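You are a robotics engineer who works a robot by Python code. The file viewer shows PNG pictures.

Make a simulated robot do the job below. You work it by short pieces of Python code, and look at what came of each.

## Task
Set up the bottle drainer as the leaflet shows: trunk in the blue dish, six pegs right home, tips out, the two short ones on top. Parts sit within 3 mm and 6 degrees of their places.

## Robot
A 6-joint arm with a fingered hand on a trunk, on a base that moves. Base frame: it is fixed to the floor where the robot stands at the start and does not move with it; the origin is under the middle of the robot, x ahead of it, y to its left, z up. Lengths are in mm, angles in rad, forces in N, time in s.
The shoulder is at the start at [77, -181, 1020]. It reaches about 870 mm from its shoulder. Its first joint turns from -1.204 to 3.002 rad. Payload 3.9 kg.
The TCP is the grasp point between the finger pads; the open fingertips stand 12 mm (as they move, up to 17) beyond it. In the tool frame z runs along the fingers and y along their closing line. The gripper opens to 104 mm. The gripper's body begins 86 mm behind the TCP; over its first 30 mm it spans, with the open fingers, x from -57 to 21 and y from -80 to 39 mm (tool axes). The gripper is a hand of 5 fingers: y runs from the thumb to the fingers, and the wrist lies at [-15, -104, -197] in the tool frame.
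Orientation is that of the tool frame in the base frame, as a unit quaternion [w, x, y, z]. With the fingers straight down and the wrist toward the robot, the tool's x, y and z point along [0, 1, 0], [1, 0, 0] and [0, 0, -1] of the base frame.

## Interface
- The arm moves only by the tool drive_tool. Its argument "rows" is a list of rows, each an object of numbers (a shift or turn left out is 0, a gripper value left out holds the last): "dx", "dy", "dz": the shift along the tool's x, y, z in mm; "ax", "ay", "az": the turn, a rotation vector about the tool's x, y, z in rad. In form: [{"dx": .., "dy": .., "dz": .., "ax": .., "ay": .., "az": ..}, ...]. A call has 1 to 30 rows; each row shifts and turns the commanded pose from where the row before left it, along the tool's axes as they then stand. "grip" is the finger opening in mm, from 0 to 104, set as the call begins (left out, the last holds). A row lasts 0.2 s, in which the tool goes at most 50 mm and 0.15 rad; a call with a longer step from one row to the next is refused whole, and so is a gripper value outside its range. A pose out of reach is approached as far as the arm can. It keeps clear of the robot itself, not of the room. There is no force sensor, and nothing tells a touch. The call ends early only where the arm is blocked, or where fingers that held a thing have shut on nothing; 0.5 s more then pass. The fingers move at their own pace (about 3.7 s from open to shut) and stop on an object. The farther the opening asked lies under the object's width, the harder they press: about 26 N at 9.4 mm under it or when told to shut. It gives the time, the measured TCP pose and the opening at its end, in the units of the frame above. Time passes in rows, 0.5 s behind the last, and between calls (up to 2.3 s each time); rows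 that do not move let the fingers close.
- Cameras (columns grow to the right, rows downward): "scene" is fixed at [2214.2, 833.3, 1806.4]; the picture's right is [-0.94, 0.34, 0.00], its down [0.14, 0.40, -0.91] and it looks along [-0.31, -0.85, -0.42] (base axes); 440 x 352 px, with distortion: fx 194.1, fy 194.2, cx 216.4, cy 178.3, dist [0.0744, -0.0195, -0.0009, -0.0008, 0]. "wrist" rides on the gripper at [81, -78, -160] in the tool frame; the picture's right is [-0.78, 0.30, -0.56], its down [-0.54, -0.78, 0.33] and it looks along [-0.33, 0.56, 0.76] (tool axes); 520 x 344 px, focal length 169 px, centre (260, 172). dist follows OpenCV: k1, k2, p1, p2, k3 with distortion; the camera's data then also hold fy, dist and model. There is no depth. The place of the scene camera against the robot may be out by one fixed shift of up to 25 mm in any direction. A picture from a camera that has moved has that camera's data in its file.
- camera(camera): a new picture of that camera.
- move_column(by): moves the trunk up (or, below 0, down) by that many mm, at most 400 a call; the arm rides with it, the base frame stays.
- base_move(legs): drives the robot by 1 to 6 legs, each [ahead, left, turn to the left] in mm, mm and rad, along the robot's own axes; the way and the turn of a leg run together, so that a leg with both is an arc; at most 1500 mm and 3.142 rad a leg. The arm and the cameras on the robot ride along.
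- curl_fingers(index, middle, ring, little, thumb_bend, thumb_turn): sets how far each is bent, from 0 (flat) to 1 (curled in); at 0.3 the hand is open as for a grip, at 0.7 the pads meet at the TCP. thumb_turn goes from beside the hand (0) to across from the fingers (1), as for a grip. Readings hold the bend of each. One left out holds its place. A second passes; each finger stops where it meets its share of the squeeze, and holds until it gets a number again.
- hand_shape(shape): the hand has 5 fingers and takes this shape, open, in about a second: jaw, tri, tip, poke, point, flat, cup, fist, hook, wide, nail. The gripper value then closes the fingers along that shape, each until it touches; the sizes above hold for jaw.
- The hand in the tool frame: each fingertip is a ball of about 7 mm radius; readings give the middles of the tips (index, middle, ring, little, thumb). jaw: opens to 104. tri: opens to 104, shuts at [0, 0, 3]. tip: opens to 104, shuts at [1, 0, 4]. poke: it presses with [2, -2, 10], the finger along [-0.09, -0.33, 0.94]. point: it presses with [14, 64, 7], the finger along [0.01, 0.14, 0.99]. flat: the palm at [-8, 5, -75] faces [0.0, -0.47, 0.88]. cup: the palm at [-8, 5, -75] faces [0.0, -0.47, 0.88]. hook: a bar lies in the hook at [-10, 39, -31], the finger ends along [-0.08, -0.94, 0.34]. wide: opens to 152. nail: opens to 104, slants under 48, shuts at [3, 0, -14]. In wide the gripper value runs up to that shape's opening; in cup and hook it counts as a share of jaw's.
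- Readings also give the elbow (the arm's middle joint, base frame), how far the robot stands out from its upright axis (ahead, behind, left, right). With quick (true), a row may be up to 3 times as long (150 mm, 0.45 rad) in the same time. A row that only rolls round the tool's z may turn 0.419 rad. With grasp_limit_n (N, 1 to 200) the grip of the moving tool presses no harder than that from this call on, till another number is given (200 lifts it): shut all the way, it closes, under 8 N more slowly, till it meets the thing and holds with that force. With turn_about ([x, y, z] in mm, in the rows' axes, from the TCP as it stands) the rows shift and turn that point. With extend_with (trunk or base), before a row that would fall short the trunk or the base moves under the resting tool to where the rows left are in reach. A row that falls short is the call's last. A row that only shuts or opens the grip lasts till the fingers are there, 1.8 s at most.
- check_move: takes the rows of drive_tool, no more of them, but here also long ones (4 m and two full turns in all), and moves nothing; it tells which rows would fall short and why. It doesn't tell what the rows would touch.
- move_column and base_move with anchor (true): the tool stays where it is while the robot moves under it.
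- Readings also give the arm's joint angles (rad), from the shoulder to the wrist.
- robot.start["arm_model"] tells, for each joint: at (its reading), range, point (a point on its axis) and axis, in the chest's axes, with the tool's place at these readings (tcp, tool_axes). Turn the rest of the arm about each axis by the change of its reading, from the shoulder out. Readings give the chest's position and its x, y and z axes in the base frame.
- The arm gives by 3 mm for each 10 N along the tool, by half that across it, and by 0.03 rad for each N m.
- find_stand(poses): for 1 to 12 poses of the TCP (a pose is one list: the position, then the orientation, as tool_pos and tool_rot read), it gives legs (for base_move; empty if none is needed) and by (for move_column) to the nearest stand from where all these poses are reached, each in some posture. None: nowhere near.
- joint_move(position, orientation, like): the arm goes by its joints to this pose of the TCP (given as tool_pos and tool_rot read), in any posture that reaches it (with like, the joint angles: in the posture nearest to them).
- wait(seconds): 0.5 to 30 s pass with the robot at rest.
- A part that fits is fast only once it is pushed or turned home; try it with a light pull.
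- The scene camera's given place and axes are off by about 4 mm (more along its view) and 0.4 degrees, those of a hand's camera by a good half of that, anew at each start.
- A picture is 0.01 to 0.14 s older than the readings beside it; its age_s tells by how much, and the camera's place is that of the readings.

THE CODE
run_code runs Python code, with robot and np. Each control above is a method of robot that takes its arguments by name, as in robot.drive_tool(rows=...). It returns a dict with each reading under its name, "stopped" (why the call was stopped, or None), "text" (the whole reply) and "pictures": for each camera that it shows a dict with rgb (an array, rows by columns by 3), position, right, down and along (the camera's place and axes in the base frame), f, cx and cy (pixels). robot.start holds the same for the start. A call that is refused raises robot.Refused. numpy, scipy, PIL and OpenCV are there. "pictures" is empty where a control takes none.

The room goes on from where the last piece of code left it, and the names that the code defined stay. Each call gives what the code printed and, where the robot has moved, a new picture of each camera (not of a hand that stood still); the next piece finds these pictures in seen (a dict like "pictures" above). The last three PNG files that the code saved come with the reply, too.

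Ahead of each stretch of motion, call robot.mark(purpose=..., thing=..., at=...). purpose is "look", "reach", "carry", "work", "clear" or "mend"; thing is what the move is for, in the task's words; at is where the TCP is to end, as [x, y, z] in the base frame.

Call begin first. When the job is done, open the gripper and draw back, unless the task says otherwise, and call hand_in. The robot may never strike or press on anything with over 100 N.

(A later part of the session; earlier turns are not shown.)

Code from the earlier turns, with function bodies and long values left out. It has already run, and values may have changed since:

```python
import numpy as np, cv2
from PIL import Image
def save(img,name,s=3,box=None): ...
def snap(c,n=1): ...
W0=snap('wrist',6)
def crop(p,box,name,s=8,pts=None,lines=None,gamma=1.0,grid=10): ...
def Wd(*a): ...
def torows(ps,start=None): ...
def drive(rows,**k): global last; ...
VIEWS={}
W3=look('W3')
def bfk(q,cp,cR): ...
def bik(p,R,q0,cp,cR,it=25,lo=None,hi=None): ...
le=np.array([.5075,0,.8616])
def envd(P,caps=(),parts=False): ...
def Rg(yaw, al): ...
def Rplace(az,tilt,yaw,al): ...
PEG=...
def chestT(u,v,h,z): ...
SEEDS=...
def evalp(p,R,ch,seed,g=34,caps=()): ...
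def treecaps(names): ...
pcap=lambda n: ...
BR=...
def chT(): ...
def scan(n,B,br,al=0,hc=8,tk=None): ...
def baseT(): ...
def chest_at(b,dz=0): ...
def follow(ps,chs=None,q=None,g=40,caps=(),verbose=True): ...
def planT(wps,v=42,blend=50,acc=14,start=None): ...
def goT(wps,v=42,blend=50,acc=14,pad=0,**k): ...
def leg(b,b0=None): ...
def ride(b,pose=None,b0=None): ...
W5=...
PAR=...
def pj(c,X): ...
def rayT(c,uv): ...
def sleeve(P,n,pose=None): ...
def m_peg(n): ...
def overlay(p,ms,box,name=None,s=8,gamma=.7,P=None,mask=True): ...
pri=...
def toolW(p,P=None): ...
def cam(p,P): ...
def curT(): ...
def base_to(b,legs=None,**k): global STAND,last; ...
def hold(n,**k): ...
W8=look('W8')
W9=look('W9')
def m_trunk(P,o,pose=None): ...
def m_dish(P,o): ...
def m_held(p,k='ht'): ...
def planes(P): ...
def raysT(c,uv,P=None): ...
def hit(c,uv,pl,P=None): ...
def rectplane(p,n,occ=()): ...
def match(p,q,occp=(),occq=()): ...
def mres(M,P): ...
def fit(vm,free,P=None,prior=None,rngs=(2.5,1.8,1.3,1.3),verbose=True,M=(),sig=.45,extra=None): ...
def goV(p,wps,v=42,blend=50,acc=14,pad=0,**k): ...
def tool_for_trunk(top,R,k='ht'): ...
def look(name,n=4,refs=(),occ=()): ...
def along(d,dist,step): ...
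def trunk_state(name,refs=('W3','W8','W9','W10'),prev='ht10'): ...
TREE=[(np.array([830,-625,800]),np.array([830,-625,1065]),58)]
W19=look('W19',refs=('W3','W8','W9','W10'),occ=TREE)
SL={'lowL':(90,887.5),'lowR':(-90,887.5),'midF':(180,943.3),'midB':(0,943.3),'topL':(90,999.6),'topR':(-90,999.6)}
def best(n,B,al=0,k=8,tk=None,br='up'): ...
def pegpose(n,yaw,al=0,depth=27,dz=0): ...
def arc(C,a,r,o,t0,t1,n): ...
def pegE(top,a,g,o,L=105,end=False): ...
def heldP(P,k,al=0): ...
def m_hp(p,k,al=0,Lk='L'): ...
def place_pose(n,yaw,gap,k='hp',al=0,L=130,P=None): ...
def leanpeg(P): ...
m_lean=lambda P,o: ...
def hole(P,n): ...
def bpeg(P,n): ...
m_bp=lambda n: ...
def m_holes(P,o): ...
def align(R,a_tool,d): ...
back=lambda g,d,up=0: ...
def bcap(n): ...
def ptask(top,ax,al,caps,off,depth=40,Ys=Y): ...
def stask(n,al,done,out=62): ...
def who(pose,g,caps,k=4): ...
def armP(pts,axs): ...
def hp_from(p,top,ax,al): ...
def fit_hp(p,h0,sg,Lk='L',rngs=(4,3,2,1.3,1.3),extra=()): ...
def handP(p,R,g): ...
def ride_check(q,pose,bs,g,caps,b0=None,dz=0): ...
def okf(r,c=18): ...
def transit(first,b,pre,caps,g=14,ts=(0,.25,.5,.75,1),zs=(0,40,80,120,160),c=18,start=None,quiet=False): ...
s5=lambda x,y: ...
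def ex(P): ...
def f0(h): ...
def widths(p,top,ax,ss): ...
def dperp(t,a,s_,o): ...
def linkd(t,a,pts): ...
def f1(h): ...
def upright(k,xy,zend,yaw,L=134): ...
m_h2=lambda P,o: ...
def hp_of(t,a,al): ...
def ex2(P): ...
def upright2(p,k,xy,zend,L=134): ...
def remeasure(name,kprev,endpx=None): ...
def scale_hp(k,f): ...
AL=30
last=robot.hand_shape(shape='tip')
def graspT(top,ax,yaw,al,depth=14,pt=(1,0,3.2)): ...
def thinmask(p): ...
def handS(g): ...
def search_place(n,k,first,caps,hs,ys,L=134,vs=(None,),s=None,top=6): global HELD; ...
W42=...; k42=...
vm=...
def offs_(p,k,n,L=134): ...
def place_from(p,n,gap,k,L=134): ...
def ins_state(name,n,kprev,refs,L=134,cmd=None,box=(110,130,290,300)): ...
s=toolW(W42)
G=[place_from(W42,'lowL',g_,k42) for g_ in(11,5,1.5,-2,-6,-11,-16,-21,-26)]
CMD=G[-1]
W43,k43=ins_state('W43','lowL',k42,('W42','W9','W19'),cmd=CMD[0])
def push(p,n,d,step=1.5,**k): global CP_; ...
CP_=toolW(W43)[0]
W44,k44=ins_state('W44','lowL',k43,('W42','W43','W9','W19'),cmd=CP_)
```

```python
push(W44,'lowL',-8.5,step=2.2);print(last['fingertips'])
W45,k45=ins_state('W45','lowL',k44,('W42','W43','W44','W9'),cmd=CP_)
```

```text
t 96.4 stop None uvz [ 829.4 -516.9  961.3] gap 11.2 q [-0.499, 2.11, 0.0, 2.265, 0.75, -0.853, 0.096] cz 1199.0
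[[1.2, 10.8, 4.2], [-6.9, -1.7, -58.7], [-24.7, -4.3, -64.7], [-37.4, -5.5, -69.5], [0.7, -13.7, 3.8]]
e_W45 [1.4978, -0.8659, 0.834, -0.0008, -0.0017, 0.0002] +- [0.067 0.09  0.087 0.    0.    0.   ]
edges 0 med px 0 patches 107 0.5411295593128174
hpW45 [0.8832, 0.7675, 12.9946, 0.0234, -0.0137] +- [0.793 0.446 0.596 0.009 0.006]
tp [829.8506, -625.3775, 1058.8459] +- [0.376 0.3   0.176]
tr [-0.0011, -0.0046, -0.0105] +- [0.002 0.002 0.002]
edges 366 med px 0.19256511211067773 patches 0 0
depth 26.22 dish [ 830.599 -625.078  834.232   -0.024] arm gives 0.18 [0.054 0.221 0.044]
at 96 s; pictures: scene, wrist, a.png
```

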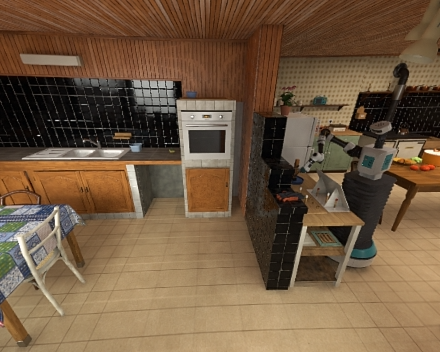

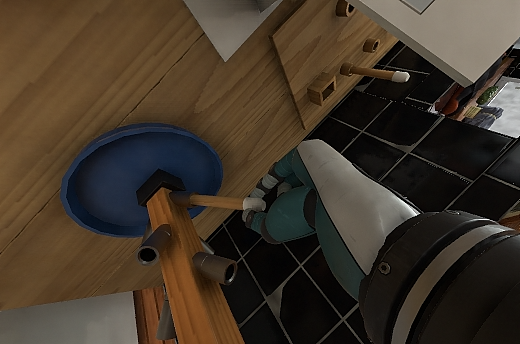

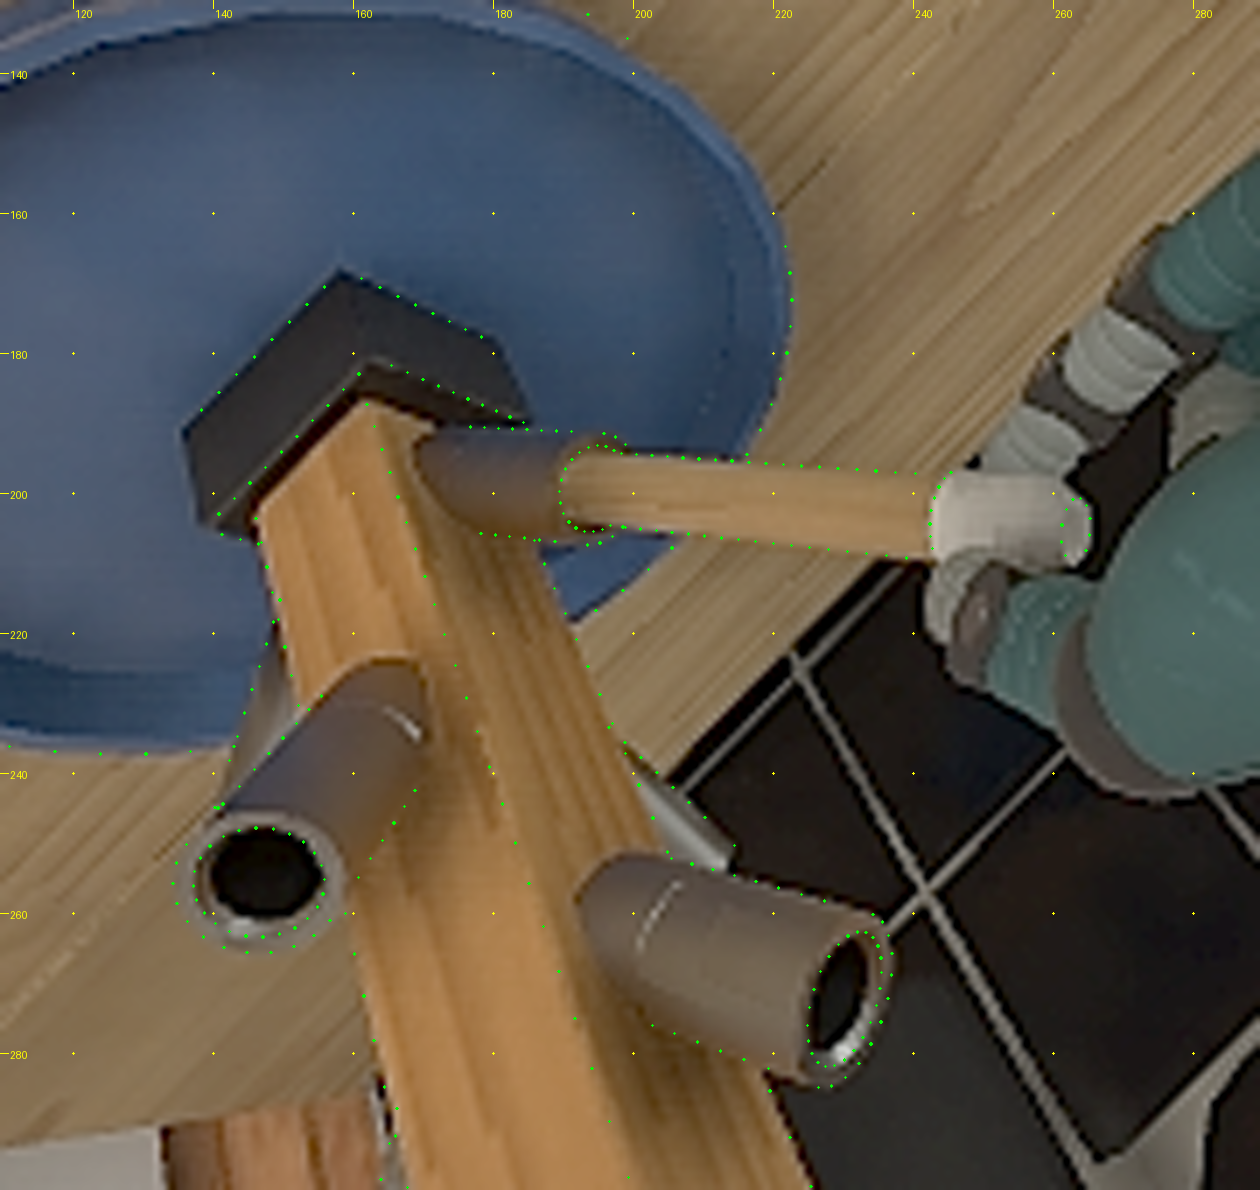

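```python
def rectC(p,O,e1,e2,w,h,s):
    xs,ys=np.meshgrid(np.arange(int(w*s))/s,np.arange(int(h*s))/s);uv=pj(cam(p,PAR),O+xs[...,None]*e1+ys[...,None]*e2).astype(np.float32)
    return cv2.remap(p['rgb'],uv[...,0],uv[...,1],cv2.INTER_LANCZOS4)
O_=np.array([733,12,1044.])-le*160+[0,-270,0]
ims=[(255*(rectC(VIEWS[k],O_,np.array([0,-1.,0]),-le,150,145,5)/255.)**.7).astype(np.uint8) for k in('W0','W1','W2','W3')]
Image.fromarray(np.vstack([np.hstack(ims[:2]),np.hstack(ims[2:])])).save('a.png')
Image.fromarray((255*(rectC(W0,O_+[0,-10,0]-le*10,np.array([0,-1.,0]),-le,125,130,10)/255.)**.6).astype(np.uint8)).save('b.png')
```

```text
at 96 s; pictures: a.png, b.png
```

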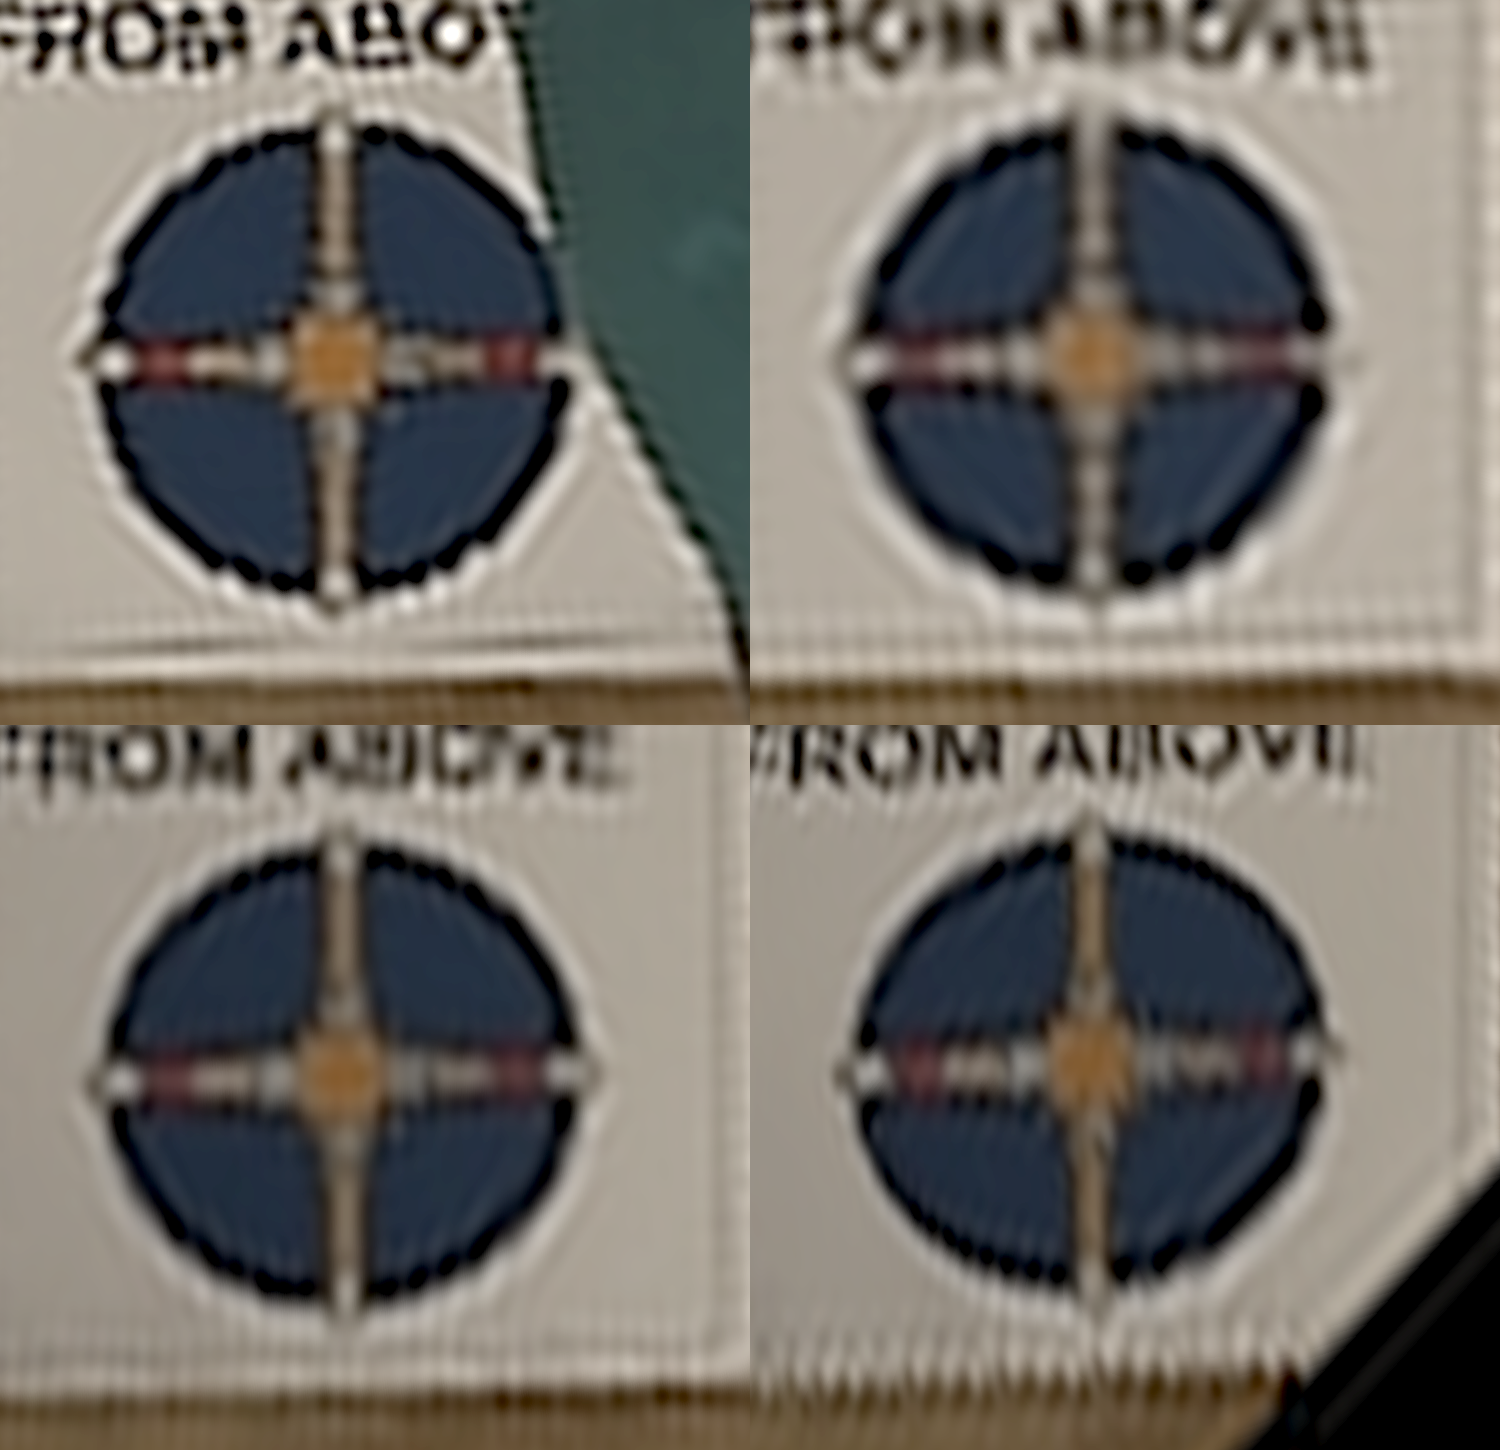

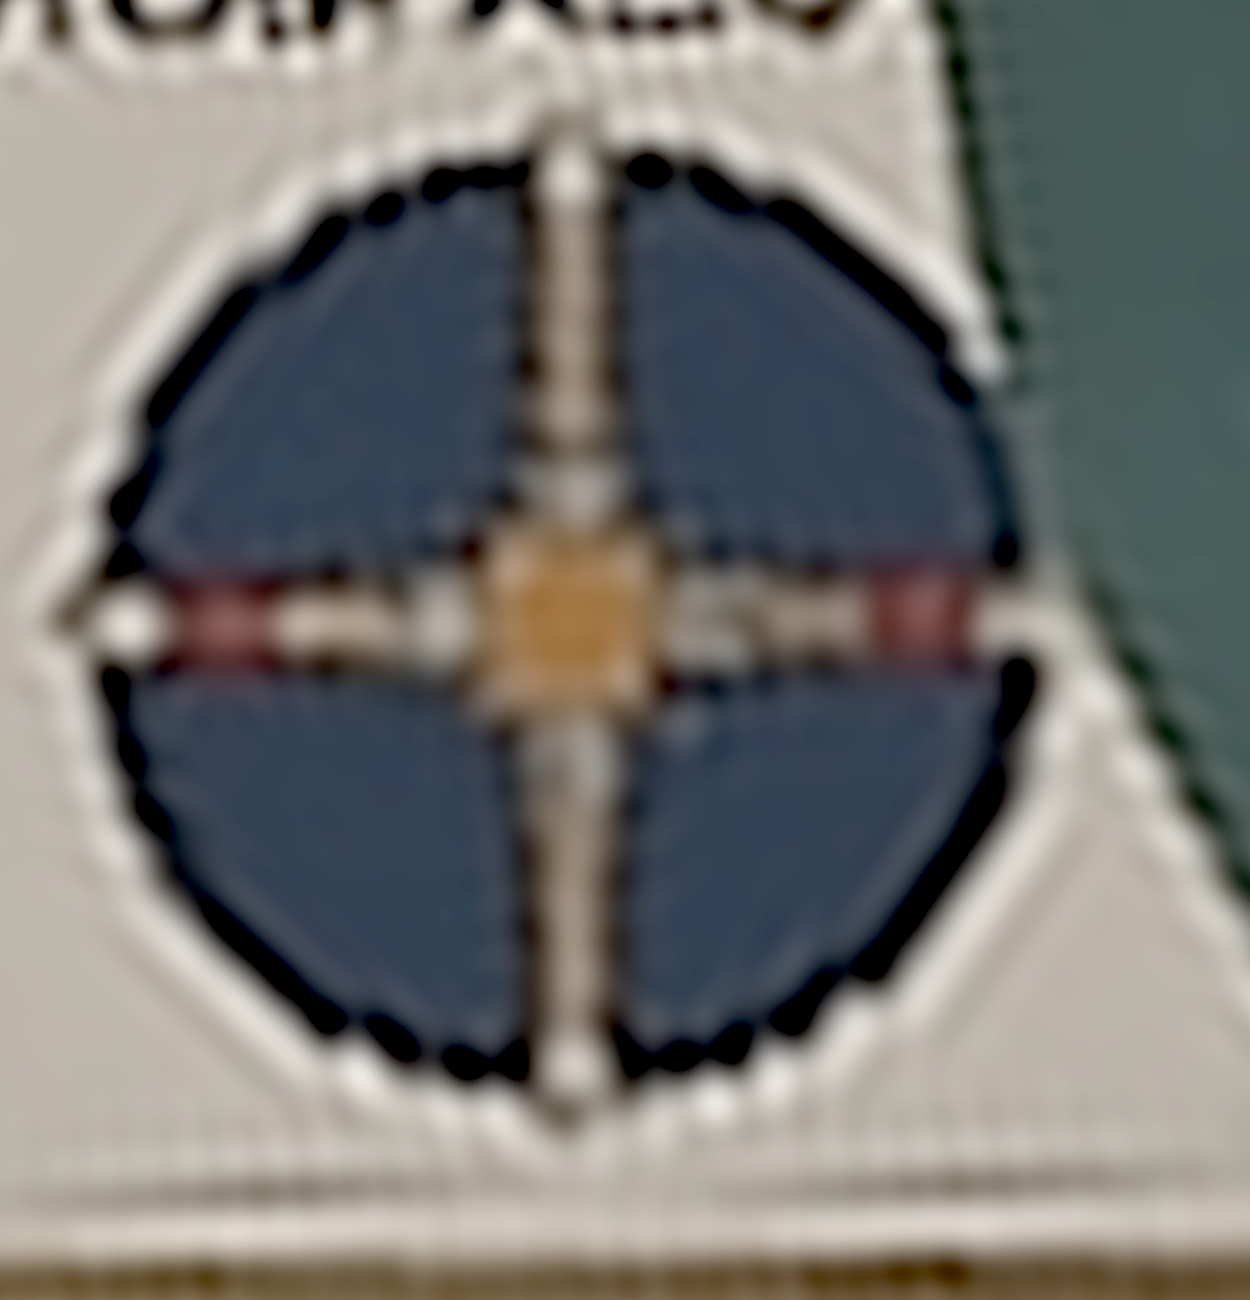

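```python
import inspect,time
seen_=set()
def src(*fs):
    for f in fs:
        try:
            s=inspect.getsource(f)
            if s in seen_: continue
            seen_.add(s);print(s.rstrip())
        except Exception as e: print('nosrc',f,e)
src(ins_state,place_pose,place_from,offs_,search_place,goV,goT,planT,drive,torows,hold,along,look,fit_hp,hp_from,heldP,graspT,Rg,Rplace,back,follow,okf,who,transit,ride_check)
```

```text
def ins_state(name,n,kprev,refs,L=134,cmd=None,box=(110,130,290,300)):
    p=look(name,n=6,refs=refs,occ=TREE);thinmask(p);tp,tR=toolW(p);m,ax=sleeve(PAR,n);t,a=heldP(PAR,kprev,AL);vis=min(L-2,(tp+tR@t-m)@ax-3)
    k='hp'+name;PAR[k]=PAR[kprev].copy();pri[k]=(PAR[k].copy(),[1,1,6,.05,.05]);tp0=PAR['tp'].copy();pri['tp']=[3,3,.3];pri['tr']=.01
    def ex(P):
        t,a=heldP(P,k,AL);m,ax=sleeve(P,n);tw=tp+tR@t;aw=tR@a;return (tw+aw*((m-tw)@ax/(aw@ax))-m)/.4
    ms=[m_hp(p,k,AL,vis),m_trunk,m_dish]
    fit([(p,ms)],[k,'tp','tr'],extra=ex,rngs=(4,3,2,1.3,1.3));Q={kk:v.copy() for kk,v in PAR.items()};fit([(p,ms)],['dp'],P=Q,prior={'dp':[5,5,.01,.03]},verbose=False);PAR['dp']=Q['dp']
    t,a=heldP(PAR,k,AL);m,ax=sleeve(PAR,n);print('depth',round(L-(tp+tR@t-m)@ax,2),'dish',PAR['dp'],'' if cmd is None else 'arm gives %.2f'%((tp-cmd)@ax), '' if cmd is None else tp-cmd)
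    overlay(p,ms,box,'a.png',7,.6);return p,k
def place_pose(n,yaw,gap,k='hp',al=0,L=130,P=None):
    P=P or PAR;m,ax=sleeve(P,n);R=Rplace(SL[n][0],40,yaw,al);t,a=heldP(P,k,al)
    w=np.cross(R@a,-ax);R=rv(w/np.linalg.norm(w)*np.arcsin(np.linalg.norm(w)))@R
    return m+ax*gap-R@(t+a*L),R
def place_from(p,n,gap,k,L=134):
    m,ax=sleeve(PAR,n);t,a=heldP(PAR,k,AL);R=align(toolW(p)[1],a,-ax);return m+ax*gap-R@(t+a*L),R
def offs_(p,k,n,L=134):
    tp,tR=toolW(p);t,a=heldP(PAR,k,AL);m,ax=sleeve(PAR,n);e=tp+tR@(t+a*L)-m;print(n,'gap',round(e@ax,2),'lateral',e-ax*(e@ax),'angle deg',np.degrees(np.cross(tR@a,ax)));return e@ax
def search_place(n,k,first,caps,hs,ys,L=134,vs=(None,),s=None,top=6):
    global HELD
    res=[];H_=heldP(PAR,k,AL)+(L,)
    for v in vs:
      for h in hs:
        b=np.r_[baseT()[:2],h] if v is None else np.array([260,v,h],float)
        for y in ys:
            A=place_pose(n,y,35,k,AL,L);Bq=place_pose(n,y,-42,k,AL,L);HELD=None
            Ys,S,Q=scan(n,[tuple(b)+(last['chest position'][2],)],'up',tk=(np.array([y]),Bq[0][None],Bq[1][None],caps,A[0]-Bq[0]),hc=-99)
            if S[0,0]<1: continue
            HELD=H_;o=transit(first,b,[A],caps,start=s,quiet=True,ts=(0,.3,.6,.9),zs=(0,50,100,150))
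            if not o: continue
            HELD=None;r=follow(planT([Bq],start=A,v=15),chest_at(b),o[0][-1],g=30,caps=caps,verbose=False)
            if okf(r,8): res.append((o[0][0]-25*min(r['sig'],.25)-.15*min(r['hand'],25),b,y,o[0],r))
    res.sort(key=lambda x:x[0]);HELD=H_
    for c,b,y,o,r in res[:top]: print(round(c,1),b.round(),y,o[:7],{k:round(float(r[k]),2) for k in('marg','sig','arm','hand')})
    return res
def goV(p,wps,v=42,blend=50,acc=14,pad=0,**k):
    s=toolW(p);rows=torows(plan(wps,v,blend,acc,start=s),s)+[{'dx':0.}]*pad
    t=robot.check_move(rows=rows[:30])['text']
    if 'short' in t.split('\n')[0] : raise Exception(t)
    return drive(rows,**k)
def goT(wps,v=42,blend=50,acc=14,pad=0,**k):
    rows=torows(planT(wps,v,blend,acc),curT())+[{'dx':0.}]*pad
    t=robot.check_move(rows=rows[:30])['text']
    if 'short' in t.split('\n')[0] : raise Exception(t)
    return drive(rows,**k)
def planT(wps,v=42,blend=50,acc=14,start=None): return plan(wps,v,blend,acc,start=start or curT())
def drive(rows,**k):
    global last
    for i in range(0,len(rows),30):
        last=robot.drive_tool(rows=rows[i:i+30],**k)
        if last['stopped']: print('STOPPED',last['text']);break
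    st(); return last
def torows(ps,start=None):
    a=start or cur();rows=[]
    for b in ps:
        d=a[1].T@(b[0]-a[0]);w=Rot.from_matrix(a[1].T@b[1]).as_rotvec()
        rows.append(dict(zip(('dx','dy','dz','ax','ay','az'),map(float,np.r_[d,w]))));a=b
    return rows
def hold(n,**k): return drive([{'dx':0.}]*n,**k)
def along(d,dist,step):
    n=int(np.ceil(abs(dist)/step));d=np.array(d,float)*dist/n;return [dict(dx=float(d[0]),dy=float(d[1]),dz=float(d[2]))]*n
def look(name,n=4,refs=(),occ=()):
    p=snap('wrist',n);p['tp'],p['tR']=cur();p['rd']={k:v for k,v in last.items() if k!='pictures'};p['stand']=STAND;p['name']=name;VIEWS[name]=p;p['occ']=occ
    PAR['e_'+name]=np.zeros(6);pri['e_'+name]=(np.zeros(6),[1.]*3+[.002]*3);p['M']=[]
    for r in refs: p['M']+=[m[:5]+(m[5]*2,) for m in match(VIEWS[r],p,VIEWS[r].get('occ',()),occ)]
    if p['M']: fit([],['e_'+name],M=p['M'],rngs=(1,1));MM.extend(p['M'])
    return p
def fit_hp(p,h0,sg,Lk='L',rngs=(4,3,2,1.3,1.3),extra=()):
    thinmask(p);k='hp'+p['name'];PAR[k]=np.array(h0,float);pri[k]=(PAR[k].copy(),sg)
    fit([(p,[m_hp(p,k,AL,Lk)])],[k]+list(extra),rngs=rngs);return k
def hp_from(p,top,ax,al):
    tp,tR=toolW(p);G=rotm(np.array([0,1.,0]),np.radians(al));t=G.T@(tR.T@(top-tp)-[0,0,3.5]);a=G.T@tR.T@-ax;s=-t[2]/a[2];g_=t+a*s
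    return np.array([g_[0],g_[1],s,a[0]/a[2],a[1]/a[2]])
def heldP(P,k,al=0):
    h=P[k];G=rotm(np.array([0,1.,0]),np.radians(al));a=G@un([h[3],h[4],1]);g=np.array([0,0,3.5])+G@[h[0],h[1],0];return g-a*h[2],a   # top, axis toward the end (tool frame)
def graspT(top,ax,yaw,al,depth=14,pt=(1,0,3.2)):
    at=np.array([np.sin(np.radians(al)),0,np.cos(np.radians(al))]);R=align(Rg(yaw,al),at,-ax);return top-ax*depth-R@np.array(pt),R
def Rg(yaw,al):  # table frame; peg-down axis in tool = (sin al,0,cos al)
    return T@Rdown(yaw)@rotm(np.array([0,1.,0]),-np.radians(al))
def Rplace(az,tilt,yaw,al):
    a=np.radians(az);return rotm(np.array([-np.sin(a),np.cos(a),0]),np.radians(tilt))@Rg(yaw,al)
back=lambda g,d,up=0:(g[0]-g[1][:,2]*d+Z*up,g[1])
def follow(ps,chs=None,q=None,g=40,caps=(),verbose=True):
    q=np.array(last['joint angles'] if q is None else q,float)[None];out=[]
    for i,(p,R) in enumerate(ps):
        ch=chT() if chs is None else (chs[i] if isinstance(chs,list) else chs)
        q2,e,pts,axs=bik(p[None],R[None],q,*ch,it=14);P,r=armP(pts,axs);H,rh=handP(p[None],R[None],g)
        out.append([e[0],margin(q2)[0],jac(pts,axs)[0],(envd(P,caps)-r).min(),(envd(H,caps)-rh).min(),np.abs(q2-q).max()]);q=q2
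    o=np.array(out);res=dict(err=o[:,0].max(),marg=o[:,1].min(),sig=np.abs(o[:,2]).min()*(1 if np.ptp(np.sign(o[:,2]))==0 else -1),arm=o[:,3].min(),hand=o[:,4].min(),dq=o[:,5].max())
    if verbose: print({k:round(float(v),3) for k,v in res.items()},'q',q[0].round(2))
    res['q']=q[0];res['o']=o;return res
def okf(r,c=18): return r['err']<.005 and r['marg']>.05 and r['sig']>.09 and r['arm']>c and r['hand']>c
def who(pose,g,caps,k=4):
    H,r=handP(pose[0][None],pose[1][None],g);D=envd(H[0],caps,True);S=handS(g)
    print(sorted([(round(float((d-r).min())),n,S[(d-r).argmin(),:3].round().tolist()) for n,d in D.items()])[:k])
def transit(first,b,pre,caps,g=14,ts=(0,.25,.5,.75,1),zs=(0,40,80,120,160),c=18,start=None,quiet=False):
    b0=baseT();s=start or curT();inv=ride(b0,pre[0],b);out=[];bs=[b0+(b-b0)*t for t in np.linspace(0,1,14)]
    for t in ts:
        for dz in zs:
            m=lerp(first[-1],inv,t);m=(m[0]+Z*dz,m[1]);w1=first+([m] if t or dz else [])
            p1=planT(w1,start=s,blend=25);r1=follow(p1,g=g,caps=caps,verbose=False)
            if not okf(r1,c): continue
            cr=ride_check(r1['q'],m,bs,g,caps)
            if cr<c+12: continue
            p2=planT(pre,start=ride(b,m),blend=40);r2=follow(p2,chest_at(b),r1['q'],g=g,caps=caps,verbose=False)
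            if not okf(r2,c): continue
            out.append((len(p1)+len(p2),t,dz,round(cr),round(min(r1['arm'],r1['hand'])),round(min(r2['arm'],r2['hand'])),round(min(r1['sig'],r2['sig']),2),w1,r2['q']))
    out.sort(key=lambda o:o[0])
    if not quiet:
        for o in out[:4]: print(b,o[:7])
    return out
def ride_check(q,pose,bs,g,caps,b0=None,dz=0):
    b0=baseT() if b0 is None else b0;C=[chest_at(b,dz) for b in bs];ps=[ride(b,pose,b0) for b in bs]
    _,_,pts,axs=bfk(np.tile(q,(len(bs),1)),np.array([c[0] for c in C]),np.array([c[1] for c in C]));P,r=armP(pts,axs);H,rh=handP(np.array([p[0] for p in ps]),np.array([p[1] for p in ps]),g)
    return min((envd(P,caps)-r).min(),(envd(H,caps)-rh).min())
at 96 s; pictures: none, as the robot has not moved
```

```python
src(scan,best,ptask,stask,base_to,treecaps,bcap,pcap,overlay,fit,m_hp,m_peg,m_bp,bpeg,sleeve,envd,handS,handP,armP,chestT,chest_at,ride,bik,bfk,evalp,toolW,cam,pj,rayT,crop,snap,save,pri,align,leg,baseT,curT,chT)
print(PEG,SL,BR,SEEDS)
```

```text
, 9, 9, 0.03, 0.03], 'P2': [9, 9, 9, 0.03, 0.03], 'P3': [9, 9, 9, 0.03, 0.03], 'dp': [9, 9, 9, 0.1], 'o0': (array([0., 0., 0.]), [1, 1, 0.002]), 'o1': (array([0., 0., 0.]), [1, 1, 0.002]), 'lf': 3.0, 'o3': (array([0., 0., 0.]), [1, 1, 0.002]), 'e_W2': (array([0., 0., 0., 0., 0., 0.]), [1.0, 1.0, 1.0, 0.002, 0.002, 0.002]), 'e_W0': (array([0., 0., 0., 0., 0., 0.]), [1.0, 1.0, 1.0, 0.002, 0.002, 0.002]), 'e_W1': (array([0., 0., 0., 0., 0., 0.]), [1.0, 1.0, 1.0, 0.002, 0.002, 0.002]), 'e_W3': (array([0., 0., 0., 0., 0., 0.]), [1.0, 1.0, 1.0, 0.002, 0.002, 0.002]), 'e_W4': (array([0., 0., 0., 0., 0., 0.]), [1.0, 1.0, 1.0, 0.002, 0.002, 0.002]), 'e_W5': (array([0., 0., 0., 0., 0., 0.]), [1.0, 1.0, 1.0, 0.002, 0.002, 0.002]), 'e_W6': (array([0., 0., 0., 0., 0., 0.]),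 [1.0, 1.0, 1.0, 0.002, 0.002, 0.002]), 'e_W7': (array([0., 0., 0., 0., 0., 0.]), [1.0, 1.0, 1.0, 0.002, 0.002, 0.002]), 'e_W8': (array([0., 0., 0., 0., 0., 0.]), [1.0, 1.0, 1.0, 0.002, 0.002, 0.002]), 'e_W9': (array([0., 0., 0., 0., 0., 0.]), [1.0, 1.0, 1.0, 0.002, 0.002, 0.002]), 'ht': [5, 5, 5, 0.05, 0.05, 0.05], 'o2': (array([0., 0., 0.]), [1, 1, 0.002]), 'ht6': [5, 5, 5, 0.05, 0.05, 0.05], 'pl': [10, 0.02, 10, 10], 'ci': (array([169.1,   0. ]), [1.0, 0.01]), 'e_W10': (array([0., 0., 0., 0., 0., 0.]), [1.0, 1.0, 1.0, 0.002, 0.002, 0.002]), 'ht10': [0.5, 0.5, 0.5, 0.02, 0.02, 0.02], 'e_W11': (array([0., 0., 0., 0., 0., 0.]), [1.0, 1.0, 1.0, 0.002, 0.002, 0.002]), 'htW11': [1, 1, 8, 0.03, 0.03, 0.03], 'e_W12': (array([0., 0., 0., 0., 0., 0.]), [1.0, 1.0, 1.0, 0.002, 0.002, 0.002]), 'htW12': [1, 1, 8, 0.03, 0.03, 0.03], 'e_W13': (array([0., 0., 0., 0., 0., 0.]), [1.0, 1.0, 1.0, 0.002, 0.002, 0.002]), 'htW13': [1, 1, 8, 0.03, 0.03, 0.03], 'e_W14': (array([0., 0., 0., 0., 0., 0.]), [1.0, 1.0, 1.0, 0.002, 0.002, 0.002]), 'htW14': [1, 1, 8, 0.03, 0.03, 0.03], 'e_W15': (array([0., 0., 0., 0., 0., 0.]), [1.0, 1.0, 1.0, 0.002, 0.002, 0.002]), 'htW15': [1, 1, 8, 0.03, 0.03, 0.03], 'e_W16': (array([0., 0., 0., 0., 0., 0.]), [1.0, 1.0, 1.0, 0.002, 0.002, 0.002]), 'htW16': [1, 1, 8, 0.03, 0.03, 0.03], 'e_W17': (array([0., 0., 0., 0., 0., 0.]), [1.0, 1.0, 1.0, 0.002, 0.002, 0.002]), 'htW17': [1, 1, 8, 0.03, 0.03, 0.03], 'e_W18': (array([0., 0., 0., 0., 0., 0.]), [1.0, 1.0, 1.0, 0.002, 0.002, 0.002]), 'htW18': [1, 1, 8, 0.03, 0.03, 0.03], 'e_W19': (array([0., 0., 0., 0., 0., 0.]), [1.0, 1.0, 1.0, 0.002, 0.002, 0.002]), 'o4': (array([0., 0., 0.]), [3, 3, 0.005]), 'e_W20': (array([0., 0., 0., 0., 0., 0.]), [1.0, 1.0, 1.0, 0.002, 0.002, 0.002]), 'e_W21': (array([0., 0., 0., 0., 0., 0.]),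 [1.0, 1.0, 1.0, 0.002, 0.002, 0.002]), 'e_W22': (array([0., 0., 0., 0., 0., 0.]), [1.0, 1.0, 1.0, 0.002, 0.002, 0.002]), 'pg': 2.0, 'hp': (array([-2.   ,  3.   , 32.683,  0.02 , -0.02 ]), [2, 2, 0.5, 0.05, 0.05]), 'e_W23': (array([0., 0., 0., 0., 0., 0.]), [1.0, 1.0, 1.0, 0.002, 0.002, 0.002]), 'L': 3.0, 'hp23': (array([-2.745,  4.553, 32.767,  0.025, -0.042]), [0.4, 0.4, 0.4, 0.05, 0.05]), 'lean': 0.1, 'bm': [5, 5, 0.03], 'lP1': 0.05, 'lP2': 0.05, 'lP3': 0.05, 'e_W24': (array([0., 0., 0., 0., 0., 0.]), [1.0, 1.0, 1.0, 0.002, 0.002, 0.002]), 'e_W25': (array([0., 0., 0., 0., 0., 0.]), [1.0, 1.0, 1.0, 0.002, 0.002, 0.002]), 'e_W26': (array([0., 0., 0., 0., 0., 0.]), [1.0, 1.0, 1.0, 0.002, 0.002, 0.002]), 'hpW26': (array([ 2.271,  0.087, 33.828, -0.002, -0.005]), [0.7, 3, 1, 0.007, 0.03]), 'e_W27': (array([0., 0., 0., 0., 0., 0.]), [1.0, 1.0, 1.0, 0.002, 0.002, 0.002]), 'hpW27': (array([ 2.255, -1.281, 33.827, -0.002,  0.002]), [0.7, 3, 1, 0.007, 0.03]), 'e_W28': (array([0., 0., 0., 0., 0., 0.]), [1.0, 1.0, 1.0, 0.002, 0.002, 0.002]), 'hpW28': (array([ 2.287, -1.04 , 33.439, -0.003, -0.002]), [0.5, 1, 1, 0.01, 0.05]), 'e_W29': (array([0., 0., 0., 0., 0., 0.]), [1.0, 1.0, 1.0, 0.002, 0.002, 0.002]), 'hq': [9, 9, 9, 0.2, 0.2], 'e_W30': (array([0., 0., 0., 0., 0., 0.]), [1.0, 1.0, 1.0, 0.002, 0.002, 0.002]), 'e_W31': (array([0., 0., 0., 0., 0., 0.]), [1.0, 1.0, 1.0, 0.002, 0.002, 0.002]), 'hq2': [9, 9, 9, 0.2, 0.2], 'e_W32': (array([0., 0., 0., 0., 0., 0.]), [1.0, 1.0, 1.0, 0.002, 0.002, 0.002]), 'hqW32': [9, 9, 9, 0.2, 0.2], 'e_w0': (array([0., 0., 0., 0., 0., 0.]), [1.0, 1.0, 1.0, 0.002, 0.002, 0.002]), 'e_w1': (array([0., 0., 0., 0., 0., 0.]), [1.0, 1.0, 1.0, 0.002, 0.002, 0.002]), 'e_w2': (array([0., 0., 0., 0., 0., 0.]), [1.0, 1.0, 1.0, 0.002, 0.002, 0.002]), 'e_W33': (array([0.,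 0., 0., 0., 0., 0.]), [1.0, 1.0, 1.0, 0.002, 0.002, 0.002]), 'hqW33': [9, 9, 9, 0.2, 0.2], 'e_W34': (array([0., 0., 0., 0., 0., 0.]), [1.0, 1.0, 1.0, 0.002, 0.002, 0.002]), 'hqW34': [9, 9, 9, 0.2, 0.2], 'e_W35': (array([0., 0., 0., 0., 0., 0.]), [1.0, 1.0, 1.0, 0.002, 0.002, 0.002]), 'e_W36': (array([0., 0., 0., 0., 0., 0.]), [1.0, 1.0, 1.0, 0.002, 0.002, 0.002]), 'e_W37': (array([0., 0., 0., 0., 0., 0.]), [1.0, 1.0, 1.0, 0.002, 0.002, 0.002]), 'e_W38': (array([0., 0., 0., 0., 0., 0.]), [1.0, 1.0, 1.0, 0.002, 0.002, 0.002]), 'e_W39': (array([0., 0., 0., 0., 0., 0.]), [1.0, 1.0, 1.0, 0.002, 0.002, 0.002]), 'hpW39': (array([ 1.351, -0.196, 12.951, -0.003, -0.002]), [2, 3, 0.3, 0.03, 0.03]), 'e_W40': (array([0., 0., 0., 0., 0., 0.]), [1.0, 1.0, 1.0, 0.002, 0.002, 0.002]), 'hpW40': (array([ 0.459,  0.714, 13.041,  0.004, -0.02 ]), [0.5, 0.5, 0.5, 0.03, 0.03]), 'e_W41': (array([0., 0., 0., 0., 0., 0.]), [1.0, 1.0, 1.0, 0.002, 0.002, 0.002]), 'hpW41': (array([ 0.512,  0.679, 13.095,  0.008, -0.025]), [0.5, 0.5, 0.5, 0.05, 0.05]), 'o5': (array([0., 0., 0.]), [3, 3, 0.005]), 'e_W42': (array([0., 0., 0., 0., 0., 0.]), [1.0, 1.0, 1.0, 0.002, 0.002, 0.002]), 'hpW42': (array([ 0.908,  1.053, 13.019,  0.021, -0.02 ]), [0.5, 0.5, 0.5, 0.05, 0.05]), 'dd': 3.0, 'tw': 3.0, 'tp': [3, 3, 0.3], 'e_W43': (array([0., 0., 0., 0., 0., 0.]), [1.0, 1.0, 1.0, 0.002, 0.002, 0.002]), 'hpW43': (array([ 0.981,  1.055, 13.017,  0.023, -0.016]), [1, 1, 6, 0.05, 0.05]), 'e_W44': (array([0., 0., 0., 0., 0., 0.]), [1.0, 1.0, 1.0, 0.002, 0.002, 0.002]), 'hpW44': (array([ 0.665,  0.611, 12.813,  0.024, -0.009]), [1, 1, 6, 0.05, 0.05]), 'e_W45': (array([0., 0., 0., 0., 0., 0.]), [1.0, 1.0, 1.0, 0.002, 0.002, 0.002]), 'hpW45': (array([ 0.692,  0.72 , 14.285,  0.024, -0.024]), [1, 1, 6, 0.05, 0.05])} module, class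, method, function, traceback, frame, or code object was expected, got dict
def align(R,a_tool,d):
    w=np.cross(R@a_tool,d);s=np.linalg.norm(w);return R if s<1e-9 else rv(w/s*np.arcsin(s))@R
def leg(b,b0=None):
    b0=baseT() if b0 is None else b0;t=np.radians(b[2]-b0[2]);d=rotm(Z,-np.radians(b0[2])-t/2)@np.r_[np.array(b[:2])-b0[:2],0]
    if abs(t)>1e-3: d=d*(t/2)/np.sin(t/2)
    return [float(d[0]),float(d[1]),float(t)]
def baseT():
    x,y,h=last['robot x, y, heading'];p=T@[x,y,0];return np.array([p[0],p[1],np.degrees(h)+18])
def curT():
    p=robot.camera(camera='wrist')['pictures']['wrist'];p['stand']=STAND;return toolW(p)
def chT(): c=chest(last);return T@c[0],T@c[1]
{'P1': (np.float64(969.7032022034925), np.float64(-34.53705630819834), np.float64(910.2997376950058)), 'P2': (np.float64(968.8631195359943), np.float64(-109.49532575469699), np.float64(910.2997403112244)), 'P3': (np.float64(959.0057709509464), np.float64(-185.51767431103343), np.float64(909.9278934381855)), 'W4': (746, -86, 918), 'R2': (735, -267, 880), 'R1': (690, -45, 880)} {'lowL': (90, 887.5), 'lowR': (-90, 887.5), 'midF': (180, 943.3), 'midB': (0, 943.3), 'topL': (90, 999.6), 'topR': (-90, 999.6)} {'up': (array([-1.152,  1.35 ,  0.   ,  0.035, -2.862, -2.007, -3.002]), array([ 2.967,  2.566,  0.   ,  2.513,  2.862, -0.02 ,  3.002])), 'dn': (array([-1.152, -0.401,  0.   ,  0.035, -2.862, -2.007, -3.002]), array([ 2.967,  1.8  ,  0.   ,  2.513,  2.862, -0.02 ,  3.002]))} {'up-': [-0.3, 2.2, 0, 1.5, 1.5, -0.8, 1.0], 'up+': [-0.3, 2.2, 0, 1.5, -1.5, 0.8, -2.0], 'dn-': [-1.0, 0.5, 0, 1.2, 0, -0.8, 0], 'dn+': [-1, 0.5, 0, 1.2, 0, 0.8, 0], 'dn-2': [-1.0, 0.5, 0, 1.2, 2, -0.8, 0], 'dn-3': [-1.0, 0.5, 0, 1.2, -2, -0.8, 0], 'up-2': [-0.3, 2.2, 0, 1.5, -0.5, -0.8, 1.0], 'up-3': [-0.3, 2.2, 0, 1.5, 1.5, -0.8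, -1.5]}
at 96 s; pictures: none, as the robot has not moved
```

```python
seen_=set()
src(scan,best,ptask,stask,base_to,treecaps,bcap,pcap,overlay,fit,m_hp,m_peg,m_bp,bpeg,sleeve,envd,handS,handP,armP,chestT,chest_at,ride,bik,bfk,evalp)
```

```text
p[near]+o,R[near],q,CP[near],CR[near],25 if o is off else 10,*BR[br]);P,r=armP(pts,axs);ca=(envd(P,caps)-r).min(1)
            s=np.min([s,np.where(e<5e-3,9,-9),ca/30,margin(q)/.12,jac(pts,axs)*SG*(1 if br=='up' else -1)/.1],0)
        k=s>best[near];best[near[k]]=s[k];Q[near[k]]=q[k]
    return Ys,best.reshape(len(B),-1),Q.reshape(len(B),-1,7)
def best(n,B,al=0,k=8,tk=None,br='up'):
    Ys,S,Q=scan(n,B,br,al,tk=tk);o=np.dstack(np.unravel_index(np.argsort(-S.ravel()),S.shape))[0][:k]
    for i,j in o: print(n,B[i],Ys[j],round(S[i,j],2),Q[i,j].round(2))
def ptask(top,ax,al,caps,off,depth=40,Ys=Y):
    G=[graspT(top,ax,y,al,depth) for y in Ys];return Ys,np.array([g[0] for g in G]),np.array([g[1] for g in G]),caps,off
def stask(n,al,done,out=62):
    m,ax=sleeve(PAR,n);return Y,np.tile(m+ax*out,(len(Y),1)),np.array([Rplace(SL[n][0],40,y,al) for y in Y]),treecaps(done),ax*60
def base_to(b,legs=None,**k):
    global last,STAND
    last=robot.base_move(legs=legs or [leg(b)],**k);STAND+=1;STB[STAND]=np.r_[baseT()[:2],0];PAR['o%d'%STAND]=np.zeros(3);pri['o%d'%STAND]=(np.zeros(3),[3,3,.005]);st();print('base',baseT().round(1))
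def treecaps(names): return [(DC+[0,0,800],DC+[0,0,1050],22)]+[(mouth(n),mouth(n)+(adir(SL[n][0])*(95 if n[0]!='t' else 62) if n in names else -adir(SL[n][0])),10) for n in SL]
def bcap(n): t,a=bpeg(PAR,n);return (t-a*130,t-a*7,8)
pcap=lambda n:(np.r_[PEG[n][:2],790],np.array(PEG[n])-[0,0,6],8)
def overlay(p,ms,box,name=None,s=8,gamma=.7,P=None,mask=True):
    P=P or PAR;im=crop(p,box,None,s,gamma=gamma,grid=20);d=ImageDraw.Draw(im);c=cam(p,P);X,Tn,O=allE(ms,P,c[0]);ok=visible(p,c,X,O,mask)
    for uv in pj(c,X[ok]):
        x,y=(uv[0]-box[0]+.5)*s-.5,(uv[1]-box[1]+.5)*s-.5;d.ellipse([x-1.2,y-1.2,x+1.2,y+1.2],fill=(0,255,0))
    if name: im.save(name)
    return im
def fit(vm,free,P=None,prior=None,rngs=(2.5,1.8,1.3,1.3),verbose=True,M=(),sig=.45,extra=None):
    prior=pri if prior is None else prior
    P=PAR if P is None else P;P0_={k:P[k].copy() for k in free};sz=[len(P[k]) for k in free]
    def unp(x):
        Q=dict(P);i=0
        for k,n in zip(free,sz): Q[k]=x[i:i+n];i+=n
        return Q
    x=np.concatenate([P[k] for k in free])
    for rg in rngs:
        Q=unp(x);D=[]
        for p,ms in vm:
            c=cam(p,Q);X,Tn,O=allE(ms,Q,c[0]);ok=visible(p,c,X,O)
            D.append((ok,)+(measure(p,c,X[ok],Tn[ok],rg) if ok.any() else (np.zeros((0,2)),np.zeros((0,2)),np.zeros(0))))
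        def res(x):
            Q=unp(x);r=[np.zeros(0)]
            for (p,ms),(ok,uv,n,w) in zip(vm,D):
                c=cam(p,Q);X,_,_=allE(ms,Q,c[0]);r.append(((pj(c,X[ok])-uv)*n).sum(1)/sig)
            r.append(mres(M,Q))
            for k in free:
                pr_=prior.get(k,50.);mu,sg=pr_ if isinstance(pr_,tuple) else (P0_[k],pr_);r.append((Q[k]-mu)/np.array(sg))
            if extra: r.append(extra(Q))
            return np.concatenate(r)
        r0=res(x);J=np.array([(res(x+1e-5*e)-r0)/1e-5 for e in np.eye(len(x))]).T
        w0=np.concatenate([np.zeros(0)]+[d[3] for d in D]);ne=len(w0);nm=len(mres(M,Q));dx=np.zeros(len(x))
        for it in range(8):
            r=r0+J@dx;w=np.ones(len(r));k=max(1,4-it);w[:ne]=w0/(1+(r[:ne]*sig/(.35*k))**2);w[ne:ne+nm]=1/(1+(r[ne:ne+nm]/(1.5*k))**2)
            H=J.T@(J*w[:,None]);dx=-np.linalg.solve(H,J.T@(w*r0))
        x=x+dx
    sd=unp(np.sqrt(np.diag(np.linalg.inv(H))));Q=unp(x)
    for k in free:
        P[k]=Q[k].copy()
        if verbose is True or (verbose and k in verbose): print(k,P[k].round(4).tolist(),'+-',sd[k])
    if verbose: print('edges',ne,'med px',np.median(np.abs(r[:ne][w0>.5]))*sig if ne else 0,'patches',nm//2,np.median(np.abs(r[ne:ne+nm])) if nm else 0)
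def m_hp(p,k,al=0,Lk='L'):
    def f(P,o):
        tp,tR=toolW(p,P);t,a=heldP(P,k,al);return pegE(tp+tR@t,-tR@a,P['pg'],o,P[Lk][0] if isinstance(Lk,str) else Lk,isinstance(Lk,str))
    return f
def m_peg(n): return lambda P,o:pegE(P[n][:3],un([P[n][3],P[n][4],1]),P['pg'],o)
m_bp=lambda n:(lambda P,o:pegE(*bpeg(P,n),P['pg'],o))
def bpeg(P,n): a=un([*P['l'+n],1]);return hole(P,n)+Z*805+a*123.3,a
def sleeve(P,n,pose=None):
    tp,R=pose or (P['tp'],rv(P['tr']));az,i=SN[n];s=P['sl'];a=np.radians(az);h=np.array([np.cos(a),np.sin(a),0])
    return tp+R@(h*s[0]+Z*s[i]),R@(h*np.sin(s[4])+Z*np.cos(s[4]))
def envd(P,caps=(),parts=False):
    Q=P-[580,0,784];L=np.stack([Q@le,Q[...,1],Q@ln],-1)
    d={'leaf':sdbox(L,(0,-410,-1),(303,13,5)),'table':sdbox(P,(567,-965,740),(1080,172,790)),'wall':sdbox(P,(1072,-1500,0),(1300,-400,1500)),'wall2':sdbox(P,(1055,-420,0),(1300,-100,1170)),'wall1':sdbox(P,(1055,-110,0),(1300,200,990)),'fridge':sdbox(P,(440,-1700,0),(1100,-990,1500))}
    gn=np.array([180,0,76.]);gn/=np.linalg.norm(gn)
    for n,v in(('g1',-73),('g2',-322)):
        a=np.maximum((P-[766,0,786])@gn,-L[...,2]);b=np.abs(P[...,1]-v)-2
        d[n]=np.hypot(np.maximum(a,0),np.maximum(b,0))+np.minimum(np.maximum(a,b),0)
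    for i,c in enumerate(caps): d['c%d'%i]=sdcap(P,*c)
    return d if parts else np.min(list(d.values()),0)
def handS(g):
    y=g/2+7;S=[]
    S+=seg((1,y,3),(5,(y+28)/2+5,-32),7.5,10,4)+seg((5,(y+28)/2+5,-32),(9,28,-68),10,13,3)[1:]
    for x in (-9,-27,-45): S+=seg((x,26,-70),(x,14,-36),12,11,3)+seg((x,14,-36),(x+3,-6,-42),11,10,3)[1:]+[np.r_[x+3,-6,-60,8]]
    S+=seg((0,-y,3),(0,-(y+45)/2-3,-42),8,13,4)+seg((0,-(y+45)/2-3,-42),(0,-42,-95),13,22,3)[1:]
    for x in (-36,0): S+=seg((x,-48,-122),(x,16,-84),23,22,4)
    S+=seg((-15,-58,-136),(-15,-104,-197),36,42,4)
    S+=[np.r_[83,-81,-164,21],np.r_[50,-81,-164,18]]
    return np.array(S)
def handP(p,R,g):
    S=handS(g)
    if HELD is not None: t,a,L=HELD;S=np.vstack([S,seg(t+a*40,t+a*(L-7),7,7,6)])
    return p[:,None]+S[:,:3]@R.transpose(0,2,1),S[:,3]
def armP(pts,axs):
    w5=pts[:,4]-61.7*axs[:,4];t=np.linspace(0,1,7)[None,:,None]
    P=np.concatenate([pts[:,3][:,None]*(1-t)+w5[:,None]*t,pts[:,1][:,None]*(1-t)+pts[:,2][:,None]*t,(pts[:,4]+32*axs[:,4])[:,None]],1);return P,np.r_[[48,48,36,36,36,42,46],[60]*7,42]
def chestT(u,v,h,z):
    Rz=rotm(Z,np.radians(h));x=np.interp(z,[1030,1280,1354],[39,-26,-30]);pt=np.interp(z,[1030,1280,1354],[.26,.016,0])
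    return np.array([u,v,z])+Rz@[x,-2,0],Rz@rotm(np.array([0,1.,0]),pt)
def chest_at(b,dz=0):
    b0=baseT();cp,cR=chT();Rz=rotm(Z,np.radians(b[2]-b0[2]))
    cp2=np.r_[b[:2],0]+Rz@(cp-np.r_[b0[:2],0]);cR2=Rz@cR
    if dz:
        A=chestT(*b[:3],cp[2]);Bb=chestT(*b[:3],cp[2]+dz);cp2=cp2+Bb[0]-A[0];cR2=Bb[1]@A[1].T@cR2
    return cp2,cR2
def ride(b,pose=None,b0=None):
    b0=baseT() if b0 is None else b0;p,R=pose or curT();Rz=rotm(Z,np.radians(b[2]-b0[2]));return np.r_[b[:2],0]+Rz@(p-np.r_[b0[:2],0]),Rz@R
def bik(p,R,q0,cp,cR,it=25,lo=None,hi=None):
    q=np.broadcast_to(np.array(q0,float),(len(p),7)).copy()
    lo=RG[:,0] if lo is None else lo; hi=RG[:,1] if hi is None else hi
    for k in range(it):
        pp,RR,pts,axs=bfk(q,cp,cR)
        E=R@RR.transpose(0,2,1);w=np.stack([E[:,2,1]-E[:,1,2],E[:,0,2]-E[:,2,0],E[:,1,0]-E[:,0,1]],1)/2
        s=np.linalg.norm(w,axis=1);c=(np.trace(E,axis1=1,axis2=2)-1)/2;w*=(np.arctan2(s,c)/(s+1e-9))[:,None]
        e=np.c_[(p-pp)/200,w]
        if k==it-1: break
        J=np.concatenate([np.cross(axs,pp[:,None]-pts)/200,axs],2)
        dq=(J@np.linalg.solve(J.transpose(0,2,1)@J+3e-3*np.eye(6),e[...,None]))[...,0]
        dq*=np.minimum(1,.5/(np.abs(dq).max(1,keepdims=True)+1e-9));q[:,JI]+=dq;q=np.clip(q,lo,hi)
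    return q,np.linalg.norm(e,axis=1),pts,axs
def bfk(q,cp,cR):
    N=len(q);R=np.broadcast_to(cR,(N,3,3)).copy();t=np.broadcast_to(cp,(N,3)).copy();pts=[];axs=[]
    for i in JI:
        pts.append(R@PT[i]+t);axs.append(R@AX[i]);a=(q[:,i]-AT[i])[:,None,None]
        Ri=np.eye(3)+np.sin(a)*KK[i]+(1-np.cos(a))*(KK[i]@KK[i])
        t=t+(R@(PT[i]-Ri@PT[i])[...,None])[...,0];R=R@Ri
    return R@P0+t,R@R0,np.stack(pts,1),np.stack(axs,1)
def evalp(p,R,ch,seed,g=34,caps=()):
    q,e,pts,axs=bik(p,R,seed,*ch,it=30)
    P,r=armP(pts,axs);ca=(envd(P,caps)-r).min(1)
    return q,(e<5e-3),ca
at 96 s; pictures: none, as the robot has not moved
```

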